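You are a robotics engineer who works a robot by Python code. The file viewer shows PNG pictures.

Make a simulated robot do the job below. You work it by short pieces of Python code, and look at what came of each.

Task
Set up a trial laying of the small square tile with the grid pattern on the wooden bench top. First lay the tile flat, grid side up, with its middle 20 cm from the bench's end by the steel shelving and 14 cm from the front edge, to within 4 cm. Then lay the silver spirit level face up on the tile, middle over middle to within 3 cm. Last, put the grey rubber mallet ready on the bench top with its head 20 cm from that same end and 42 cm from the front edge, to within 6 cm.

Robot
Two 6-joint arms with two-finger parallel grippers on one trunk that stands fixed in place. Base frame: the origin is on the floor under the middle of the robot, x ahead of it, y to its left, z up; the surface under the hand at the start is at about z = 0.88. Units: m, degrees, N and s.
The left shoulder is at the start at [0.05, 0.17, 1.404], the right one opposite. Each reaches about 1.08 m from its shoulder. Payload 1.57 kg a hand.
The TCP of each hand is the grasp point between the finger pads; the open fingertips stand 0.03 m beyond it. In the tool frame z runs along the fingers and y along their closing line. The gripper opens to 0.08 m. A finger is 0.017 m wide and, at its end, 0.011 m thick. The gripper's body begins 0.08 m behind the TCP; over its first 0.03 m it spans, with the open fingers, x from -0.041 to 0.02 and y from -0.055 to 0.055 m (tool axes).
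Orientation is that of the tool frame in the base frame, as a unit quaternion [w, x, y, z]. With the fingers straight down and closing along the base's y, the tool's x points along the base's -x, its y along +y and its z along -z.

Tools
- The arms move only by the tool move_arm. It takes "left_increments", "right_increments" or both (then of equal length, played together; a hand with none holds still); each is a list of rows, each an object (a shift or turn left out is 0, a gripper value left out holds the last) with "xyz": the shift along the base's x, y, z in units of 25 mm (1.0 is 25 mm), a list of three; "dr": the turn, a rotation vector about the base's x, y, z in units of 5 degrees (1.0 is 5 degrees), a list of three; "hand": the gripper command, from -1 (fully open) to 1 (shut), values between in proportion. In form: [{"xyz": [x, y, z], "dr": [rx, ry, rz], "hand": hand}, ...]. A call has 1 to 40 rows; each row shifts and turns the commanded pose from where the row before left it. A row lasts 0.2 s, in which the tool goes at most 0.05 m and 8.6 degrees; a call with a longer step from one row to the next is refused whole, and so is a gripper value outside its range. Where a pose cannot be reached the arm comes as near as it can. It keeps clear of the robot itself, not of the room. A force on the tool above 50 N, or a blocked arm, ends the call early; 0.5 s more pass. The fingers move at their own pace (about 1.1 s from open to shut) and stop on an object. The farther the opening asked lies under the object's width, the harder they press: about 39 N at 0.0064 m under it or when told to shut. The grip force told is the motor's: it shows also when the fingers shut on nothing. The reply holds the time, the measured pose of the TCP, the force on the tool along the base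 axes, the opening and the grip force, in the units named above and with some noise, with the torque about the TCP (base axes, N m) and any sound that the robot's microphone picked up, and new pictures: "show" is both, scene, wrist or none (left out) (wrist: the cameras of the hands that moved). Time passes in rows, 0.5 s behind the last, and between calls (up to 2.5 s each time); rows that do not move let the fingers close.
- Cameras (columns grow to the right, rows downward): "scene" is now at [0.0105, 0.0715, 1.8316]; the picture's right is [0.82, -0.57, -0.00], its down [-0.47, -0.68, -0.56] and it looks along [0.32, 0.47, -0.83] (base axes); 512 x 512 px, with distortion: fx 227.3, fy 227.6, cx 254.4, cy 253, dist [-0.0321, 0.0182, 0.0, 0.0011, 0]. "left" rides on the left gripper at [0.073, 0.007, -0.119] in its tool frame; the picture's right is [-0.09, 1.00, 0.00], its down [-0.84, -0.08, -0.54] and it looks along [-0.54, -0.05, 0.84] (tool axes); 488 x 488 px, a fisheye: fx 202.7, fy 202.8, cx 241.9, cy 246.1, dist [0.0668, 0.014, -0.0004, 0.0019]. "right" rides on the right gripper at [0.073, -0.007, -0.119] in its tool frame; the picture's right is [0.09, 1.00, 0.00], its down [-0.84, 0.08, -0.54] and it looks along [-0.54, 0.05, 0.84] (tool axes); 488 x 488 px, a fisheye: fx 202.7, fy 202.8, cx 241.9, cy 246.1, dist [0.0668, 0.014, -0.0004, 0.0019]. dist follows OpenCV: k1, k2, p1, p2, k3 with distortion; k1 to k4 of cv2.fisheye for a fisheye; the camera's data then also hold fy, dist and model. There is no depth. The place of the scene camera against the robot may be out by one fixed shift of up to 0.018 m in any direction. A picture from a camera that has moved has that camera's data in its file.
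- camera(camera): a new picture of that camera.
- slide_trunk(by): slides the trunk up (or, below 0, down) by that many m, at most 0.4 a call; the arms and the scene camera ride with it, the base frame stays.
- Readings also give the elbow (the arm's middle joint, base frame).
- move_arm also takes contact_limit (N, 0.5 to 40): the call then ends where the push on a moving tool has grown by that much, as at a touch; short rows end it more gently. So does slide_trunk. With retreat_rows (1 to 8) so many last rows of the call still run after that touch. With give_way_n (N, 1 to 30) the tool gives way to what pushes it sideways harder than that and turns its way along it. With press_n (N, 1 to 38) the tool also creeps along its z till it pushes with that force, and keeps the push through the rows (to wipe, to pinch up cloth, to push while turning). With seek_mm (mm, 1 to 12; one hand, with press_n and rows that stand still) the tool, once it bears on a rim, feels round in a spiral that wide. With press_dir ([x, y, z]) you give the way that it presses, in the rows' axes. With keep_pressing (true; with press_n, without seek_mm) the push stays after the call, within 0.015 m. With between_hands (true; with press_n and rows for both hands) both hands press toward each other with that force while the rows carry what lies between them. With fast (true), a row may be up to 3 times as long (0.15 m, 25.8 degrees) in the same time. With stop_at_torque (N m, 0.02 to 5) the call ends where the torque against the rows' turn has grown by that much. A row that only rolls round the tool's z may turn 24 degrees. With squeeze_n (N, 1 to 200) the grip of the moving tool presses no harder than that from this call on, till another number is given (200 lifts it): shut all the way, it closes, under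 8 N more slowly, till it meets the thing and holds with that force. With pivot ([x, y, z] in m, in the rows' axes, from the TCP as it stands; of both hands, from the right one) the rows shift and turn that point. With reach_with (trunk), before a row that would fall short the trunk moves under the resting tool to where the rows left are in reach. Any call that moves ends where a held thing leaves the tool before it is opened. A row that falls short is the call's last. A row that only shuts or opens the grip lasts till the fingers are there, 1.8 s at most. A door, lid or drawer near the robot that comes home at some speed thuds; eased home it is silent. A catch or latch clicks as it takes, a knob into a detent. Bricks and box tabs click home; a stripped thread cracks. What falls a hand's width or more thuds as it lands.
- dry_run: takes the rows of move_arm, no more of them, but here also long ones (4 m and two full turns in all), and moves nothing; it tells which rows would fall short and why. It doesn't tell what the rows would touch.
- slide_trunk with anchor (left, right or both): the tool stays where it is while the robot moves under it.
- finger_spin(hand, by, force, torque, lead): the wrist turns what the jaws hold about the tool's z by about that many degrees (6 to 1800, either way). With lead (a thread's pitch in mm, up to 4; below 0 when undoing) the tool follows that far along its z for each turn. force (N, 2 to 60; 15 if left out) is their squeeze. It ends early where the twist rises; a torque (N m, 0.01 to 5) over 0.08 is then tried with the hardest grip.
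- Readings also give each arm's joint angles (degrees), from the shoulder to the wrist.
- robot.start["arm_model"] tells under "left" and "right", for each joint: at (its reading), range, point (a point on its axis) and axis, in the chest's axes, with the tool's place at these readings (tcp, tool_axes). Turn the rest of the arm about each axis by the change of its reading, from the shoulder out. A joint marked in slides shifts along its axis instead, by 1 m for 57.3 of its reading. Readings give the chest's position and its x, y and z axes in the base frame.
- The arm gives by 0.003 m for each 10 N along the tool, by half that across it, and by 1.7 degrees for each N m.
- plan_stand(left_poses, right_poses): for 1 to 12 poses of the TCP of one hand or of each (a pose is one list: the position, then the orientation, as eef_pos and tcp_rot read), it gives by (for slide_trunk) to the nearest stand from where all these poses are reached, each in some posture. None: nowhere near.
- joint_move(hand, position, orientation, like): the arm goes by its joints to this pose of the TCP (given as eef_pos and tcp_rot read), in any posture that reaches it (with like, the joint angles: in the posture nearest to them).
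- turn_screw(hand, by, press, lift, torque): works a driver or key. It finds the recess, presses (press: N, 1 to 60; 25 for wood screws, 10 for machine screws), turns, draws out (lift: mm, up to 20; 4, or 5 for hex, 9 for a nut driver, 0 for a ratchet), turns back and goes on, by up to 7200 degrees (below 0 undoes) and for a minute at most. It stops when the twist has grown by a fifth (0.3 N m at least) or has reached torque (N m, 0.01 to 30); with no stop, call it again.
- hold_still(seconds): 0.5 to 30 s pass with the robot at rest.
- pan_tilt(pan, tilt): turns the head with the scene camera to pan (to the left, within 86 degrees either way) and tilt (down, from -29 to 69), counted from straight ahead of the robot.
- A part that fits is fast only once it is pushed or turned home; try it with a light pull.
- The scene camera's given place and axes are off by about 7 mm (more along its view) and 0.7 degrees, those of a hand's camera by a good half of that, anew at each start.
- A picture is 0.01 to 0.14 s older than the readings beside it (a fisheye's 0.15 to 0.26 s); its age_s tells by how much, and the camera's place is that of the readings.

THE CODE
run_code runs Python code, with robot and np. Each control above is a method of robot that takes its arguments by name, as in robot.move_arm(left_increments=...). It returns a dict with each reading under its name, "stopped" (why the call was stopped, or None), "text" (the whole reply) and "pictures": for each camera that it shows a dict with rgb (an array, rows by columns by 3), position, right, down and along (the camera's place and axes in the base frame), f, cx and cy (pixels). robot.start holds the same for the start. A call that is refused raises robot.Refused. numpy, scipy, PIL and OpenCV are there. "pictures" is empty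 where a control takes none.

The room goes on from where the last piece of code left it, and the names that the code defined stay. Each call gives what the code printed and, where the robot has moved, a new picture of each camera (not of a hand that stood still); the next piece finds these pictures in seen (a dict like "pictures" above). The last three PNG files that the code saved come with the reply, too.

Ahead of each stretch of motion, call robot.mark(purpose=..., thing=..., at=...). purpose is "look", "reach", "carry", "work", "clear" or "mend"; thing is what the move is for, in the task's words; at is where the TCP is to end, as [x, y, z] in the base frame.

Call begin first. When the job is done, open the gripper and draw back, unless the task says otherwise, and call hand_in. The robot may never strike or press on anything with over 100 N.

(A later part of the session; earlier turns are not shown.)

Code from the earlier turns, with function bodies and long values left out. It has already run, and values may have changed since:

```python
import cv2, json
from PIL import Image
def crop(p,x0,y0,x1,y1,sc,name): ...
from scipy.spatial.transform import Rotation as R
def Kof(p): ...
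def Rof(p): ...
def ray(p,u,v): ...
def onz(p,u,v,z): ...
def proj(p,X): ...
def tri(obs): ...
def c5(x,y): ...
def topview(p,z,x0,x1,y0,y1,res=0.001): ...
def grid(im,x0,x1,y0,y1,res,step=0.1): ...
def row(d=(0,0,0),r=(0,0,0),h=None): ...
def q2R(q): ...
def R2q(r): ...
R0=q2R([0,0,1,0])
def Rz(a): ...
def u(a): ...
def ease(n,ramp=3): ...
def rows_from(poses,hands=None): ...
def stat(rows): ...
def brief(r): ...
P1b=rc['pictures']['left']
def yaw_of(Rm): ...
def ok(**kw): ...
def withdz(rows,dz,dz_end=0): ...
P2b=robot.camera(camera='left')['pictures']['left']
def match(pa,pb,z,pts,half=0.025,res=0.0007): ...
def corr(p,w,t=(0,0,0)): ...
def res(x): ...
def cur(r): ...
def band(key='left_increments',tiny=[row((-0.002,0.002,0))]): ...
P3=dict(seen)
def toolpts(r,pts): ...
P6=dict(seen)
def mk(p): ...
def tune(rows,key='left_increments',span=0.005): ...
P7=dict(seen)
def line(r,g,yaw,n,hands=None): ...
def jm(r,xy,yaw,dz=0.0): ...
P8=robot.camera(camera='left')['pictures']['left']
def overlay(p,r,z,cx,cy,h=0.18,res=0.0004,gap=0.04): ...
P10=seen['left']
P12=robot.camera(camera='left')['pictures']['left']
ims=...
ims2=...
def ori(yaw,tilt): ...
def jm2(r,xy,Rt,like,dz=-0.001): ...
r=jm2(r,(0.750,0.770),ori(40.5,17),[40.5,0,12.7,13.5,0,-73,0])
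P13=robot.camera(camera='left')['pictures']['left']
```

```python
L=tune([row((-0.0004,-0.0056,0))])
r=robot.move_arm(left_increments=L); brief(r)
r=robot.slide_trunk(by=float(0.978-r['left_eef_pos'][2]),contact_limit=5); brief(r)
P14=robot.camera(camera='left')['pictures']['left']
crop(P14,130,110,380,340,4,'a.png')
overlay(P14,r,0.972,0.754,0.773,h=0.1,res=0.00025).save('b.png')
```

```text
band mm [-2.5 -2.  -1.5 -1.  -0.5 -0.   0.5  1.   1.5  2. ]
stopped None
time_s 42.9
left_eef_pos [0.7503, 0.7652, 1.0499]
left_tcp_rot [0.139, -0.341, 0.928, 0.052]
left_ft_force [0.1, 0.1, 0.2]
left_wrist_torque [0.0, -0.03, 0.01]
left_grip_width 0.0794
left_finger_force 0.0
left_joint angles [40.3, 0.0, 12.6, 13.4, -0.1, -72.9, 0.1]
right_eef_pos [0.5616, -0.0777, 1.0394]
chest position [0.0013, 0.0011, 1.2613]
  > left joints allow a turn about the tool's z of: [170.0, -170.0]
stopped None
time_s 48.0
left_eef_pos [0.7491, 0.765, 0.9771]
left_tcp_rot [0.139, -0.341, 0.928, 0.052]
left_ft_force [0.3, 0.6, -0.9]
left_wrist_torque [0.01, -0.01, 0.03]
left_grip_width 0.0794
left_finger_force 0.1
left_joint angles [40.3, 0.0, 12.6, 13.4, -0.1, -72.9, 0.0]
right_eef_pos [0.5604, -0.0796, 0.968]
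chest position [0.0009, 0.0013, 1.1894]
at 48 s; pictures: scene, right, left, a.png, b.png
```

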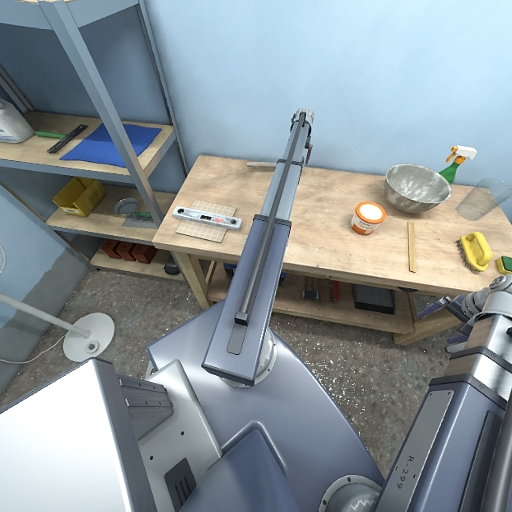

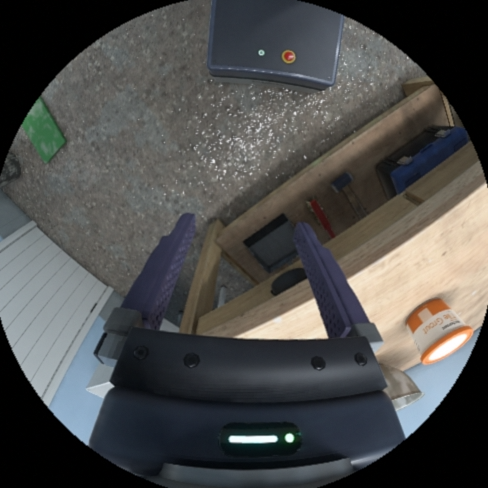

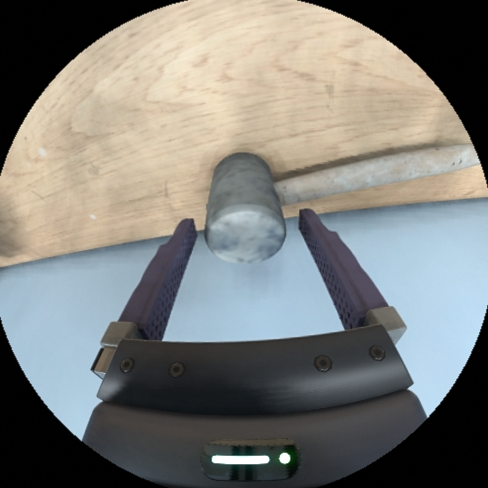

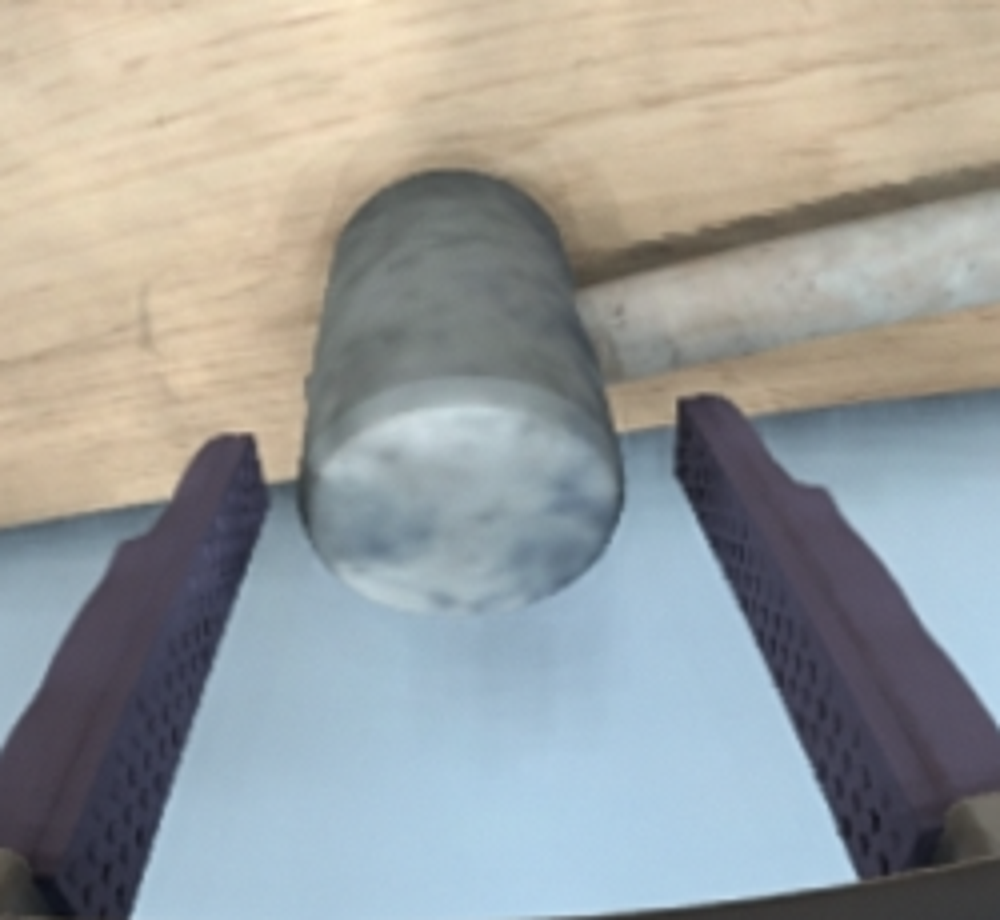

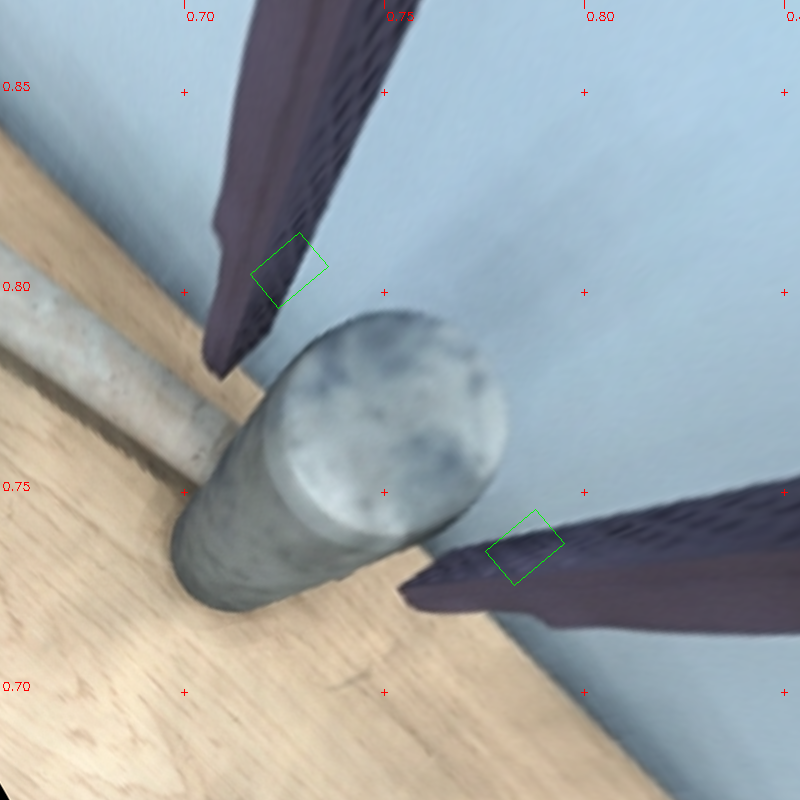

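```python
r=robot.move_arm(left_increments=[row(h=1)],squeeze_n=200); brief(r)
rg=r; Pg=robot.camera(camera='left')['pictures']['left']
if 0.05<r['left_grip_width']<0.064:
    robot.mark(purpose='carry',thing='grey rubber mallet',at=[0.421,0.921,0.977])
    r=robot.slide_trunk(by=0.04); brief(r)
P15=robot.camera(camera='left')['pictures']['left']
Image.fromarray(np.hstack([cv2.resize(p['rgb'][110:320,150:488],None,fx=2,fy=2,interpolation=cv2.INTER_CUBIC) for p in (Pg,P15)])).save('a.png')
```

```text
stopped None
time_s 49.2
left_eef_pos [0.7494, 0.7645, 0.9773]
left_tcp_rot [0.139, -0.341, 0.928, 0.05]
left_ft_force [1.2, 0.4, 1.6]
left_wrist_torque [0.05, -0.02, -0.01]
left_grip_width 0.0572
left_finger_force 39.0
left_joint angles [40.3, 0.0, 12.6, 13.4, 0.1, -73.0, 0.0]
right_eef_pos [0.5603, -0.0797, 0.9681]
chest position [0.0009, 0.0011, 1.1895]
  > left joints allow a turn about the tool's z of: [170.0, -170.0]
stopped None
time_s 50.4
left_eef_pos [0.7515, 0.7648, 1.0165]
left_tcp_rot [0.138, -0.341, 0.928, 0.048]
left_ft_force [1.0, -0.6, -4.2]
left_wrist_torque [-0.07, -0.04, 0.02]
left_grip_width 0.0572
left_finger_force 38.9
left_joint angles [40.4, 0.0, 12.6, 13.4, 0.2, -73.0, -0.1]
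right_eef_pos [0.5607, -0.0791, 1.0079]
chest position [-0.0, 0.0015, 1.2298]
at 50 s; pictures: scene, right, left, a.png
```

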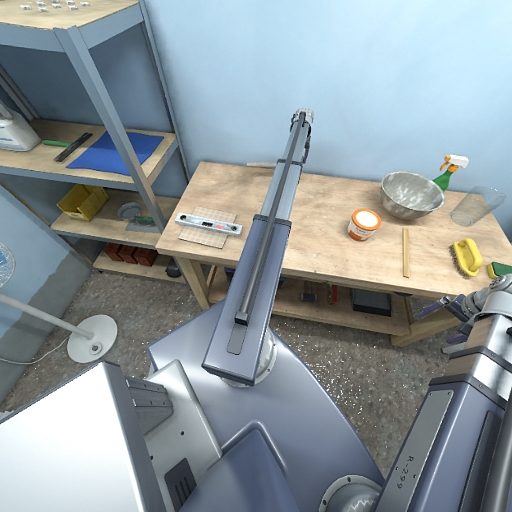

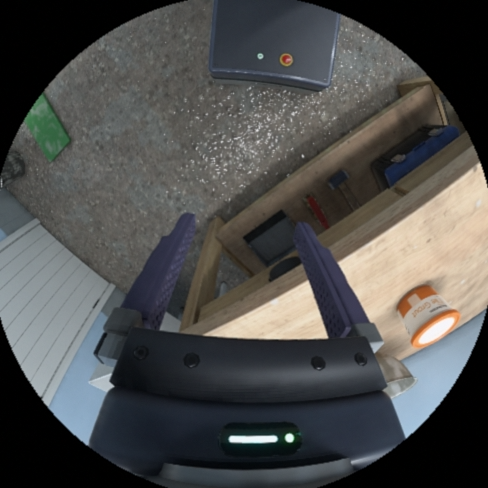

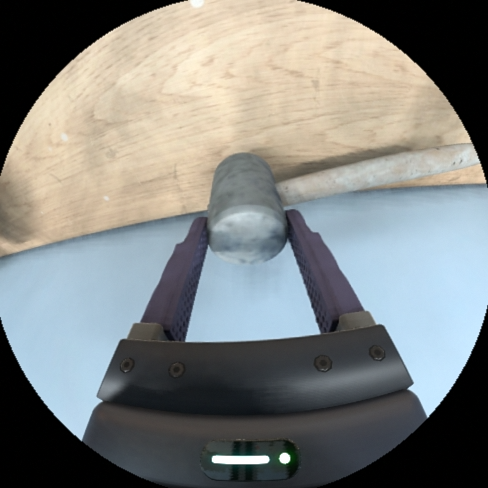

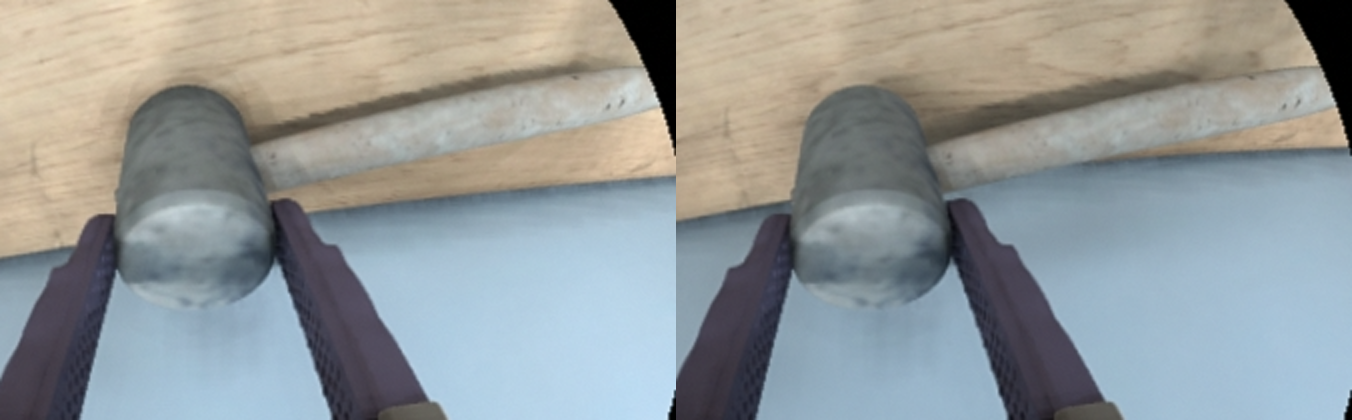

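```python
r=jm2(r,(0.423,0.917),ori(76,17),[62.4,0,10.2,11.1,0,-73.5,13]); brief(r)
P16=robot.camera(camera='left')['pictures']['left']
Image.fromarray(grid(topview(P16,0.883,0.0,0.7,0.6,1.3,0.0008),0.0,0.7,0.6,1.3,0.0008,0.1)).save('a.png')
```

```text
1.0184129536881323 [62.4, 0, 10.2, 11.1, 0, -73.5, 13]
stopped None
time_s 52.1
left_eef_pos [0.4222, 0.9165, 1.0174]
left_tcp_rot [0.117, -0.608, 0.78, 0.091]
left_ft_force [-0.7, 0.3, -4.3]
left_wrist_torque [-0.03, -0.08, 0.0]
left_grip_width 0.0572
left_finger_force 38.6
left_joint angles [62.4, 0.0, 10.2, 11.0, -4.2, -73.3, 14.1]
right_eef_pos [0.5605, -0.0793, 1.0082]
chest position [0.0004, 0.002, 1.2286]
at 52 s; pictures: scene, left, a.png
```

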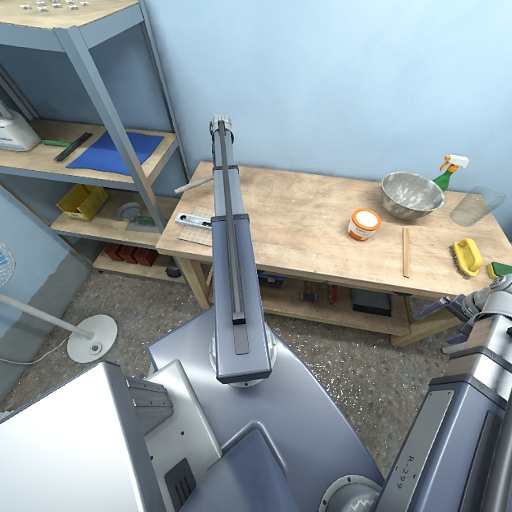

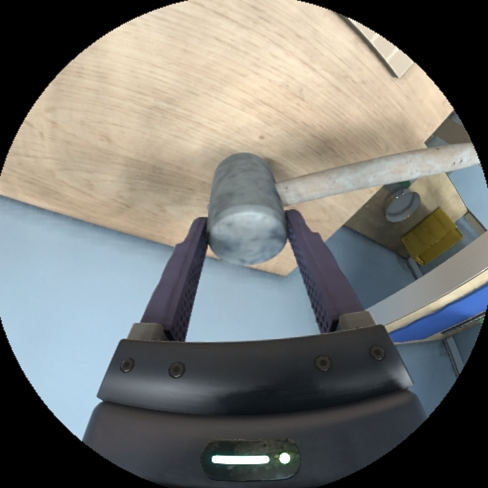

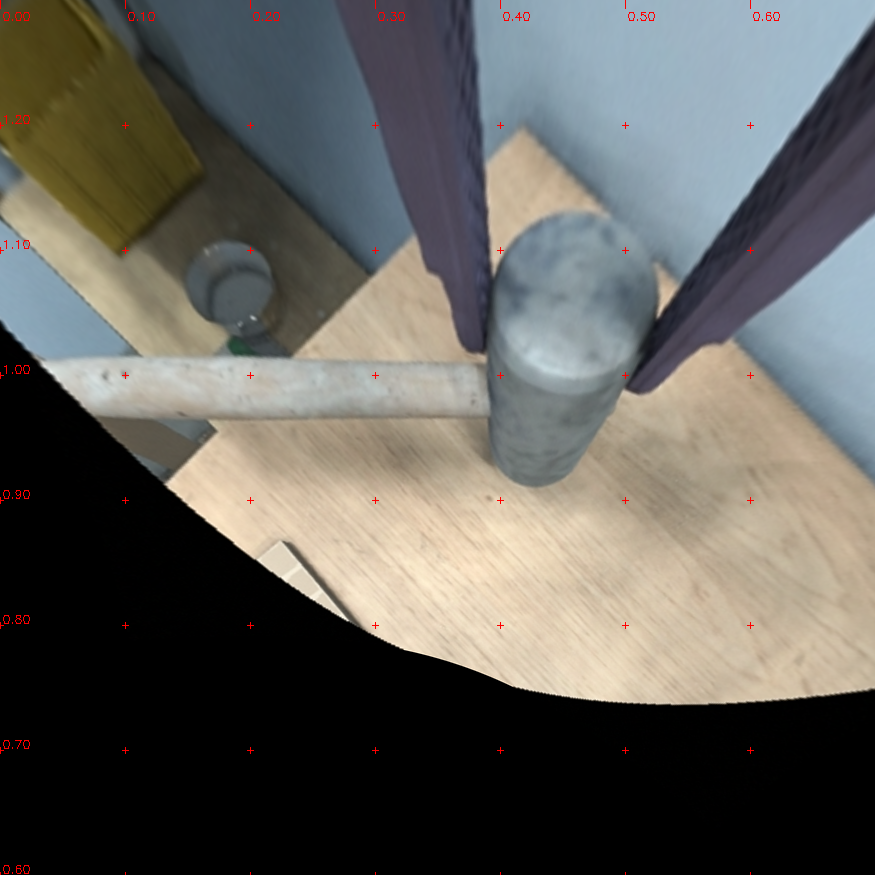

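```python
r=robot.slide_trunk(by=-0.047,contact_limit=7); brief(r)
```

```text
stopped the force on the tool changed by as much as was asked; the commanded pose is now the measured one
time_s 55.3
left_eef_pos [0.4225, 0.9185, 0.9767]
left_tcp_rot [0.115, -0.609, 0.779, 0.092]
left_ft_force [-0.6, -0.2, -3.9]
left_wrist_torque [-0.07, -0.08, 0.02]
left_grip_width 0.0572
left_finger_force 38.4
left_joint angles [62.5, 0.0, 10.3, 11.0, -4.2, -73.4, 14.0]
right_eef_pos [0.5606, -0.0772, 0.9695]
chest position [0.0001, 0.0027, 1.1894]
  > stopped: the force on the tool changed by as much as was asked; the commanded pose is now the measured one
at 55 s; pictures: scene, right, left
```

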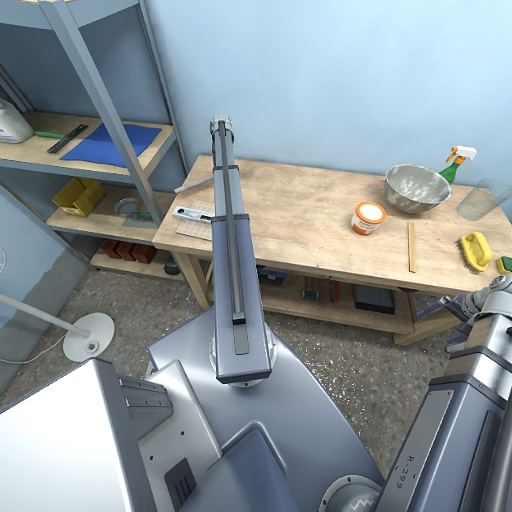

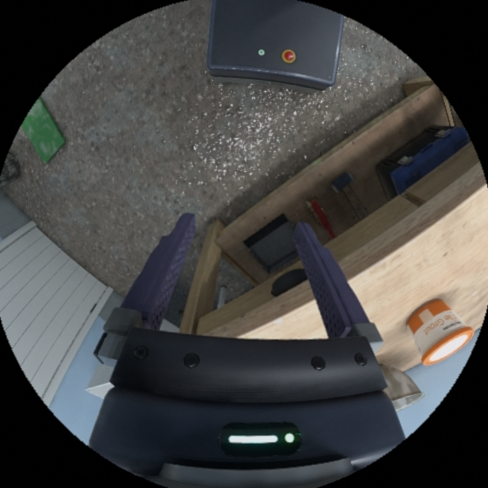

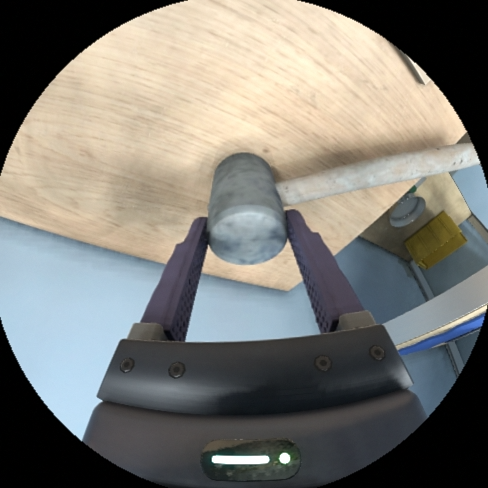

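```python
r=robot.slide_trunk(by=-0.0012); brief(r)
if r['left_ft_force'][2]>-2.0:
    robot.mark(purpose='clear',thing='grey rubber mallet',at=[0.4225,0.9185,1.12])
    r=robot.move_arm(left_increments=[row(h=-1)]); brief(r)
```

```text
stopped None
time_s 55.8
left_eef_pos [0.4229, 0.9164, 0.978]
left_tcp_rot [0.115, -0.609, 0.779, 0.092]
left_ft_force [0.1, 0.2, -4.5]
left_wrist_torque [-0.05, -0.03, -0.02]
left_grip_width 0.0572
left_finger_force 39.5
left_joint angles [62.4, 0.0, 10.3, 11.0, -4.2, -73.4, 14.1]
right_eef_pos [0.5605, -0.0774, 0.9696]
chest position [-0.0, 0.0023, 1.1894]
at 56 s; pictures: scene
```

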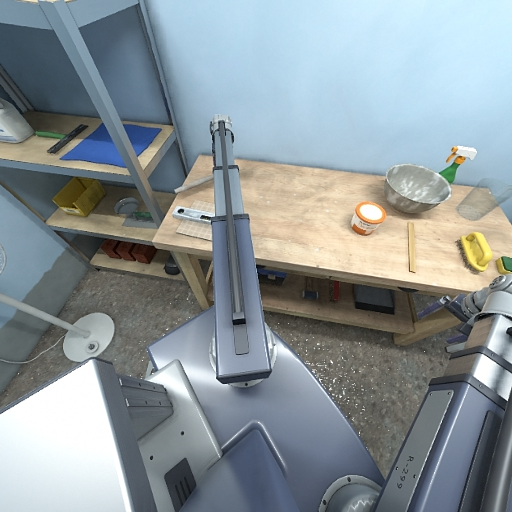

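```python
r=robot.slide_trunk(by=-0.0022); brief(r)
if r['left_ft_force'][2]>-2.0:
    robot.mark(purpose='clear',thing='grey rubber mallet',at=[0.4225,0.9185,1.12])
    r=robot.move_arm(left_increments=[row(h=-1)]); brief(r)
```

```text
stopped None
time_s 56.3
left_eef_pos [0.4232, 0.916, 0.9777]
left_tcp_rot [0.117, -0.607, 0.78, 0.093]
left_ft_force [2.1, -0.7, 5.5]
left_wrist_torque [-0.01, 0.01, 0.02]
left_grip_width 0.0572
left_finger_force 38.6
left_joint angles [62.4, 0.0, 10.3, 11.0, -4.4, -73.4, 14.1]
right_eef_pos [0.5601, -0.0788, 0.9687]
chest position [-0.0004, 0.0015, 1.1882]
stopped None
time_s 58.5
left_eef_pos [0.4235, 0.9172, 0.9737]
left_tcp_rot [0.116, -0.608, 0.78, 0.093]
left_ft_force [0.4, -0.6, 0.1]
left_wrist_torque [-0.01, -0.02, -0.04]
left_grip_width 0.0797
left_finger_force 0.1
left_joint angles [62.3, 0.0, 10.3, 11.0, -4.4, -73.4, 14.1]
right_eef_pos [0.5606, -0.0785, 0.9659]
chest position [-0.0013, 0.0009, 1.186]
  > left joints allow a turn about the tool's z of: [180.0, -150.0]
at 59 s; pictures: scene, right, left
```

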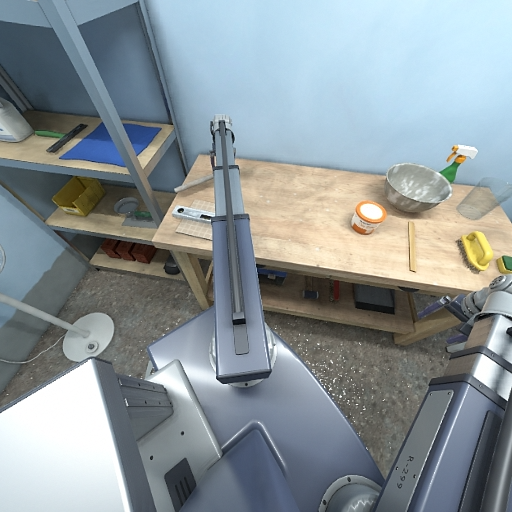

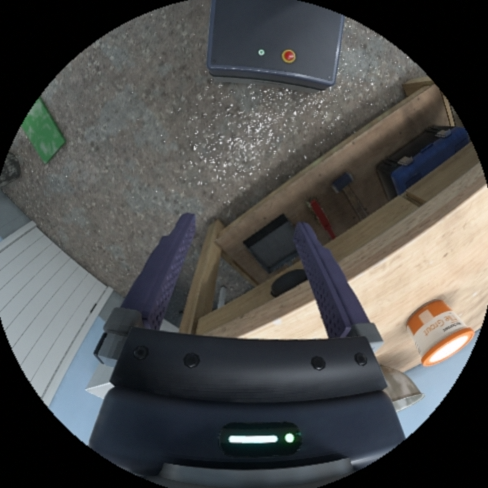

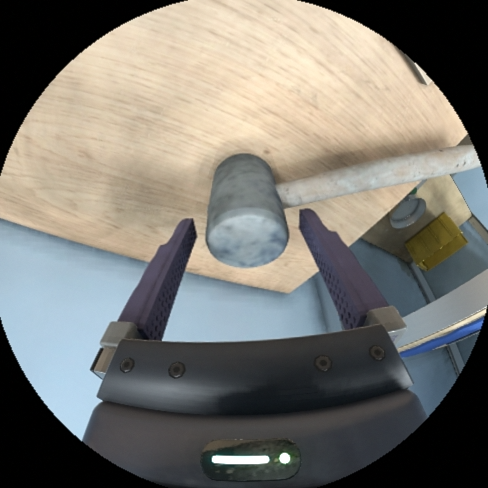

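```python
robot.mark(purpose='clear',thing='grey rubber mallet',at=[0.51,0.42,1.115])
r=robot.slide_trunk(by=0.15); brief(r)
P17=robot.camera(camera='left')['pictures']['left']
r=jm2(r,(0.51,0.42),ori(28.5,0),[28.5,0,3,4,0,-90,0]); brief(r)
SF=robot.camera(camera='scene')['pictures']['scene']
def benchview(p,z,O,res=0.001):
    A,B=np.meshgrid(np.arange(-0.1,0.7,res),np.arange(0.7,-0.1,-res))
    X=O[0]+0.7071*(A+B);Y=O[1]+0.7071*(B-A)
    uv=proj(p,np.c_[X.ravel(),Y.ravel(),np.full(X.size,z)]).astype(np.float32)
    im=cv2.remap(np.ascontiguousarray(p['rgb']),uv[:,0].reshape(X.shape),uv[:,1].reshape(X.shape),cv2.INTER_CUBIC)
    px=lambda a,b:(int((a+0.1)/res),int((0.7-b)/res))
    cv2.line(im,px(0,0),px(0,0.62),(0,0,255),1);cv2.line(im,px(0,0),px(0.7,0),(0,0,255),1)
    for a,b,rad in [(0.2,0.14,0.04),(0.2,0.42,0.06)]:
        cv2.circle(im,px(a,b),int(rad/res),(255,0,0),1);cv2.drawMarker(im,px(a,b),(255,0,0),0,10,1)
    return im
Image.fromarray(np.hstack([benchview(SF,0.882,(-0.017,0.775)),benchview(P17,0.883,(-0.014,0.765))])).save('a.png')
crop(SF,150,140,330,280,6,'b.png')
ims=[grid(topview(p,0.88,0.5,1.5,-0.4,0.7,0.0016),0.5,1.5,-0.4,0.7,0.0016) for p in (P3['scene'],SF)]
Image.fromarray(np.hstack(ims)).save('c.png')
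```

```text
stopped None
time_s 60.6
left_eef_pos [0.4246, 0.918, 1.1254]
left_tcp_rot [0.115, -0.608, 0.78, 0.092]
left_ft_force [-0.4, -0.5, -0.7]
left_wrist_torque [0.0, 0.02, 0.04]
left_grip_width 0.0797
left_finger_force 0.1
left_joint angles [62.3, 0.0, 10.3, 11.0, -4.4, -73.5, 14.1]
right_eef_pos [0.5599, -0.0776, 1.1155]
chest position [-0.0003, 0.0011, 1.3365]
1.1155000000000002 [28.5, 0, 3, 4, 0, -90, 0]
stopped None
time_s 63.3
left_eef_pos [0.5091, 0.419, 1.1145]
left_tcp_rot [0.0, -0.245, 0.97, 0.0]
left_ft_force [-0.1, 0.4, -0.3]
left_wrist_torque [0.01, 0.01, 0.03]
left_grip_width 0.0797
left_finger_force 0.0
left_joint angles [28.4, 0.0, 3.2, 3.8, 0.0, -90.0, -0.1]
right_eef_pos [0.5598, -0.0789, 1.1155]
chest position [0.0004, 0.0008, 1.3358]
at 63 s; pictures: scene, right, left, a.png, b.png, c.png
```

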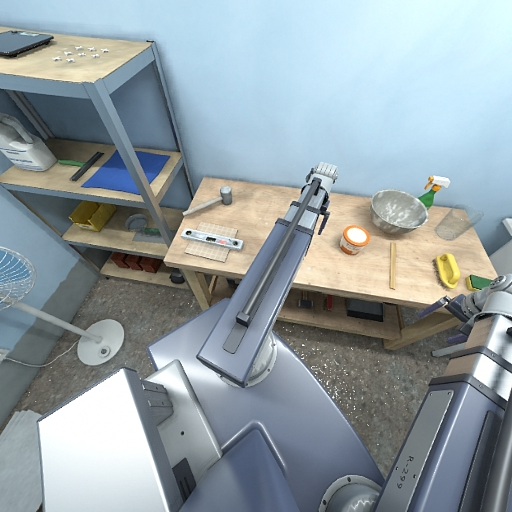

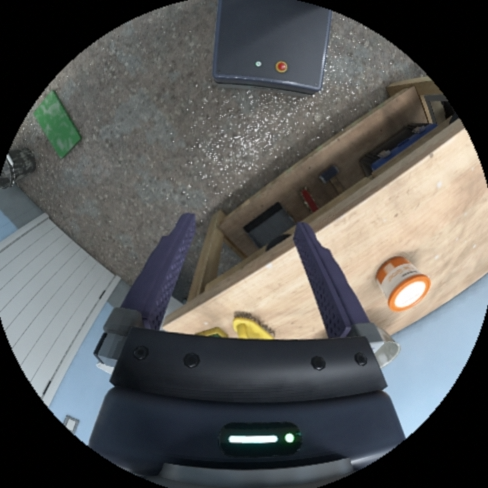

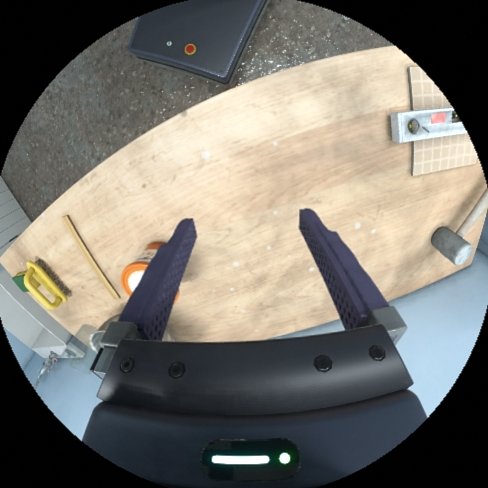

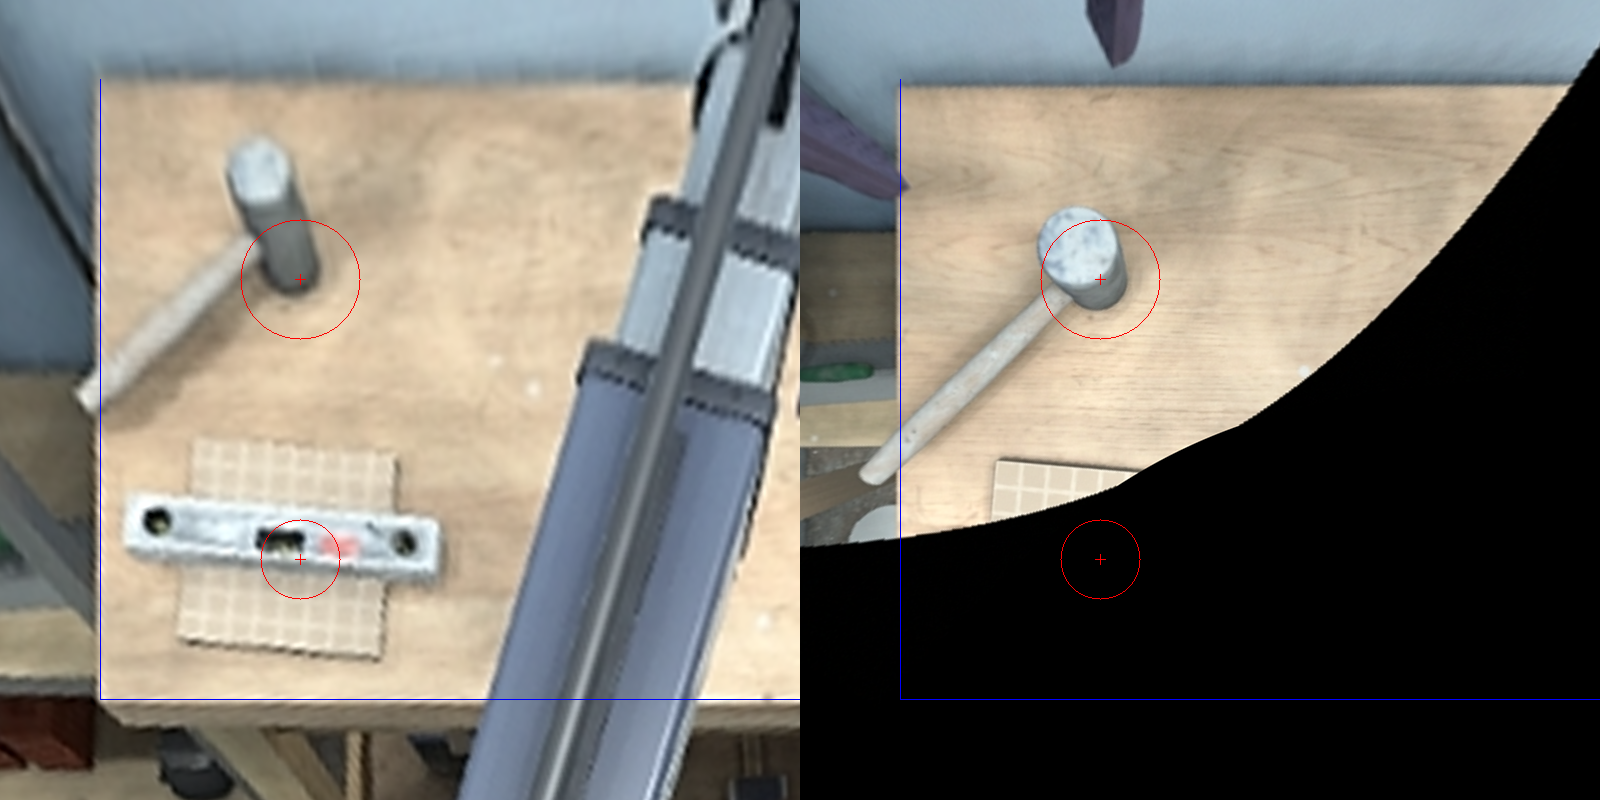

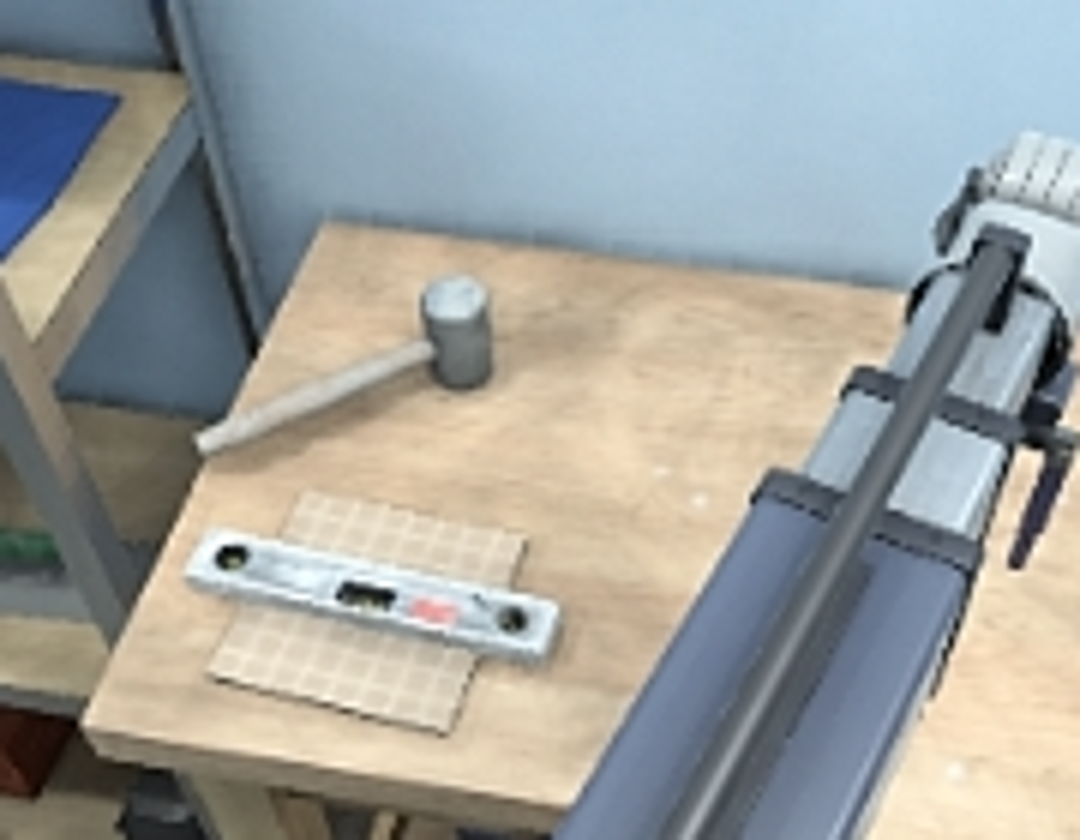

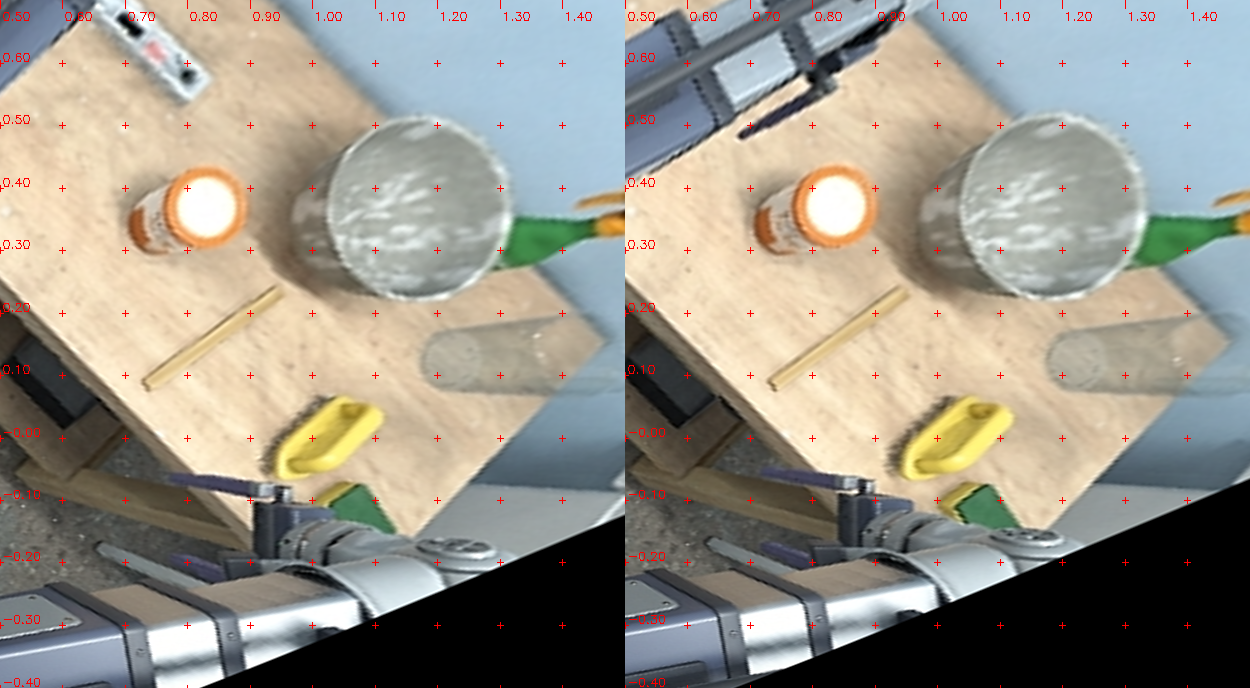

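Request:
hand_in()

```text
Handed in.
```

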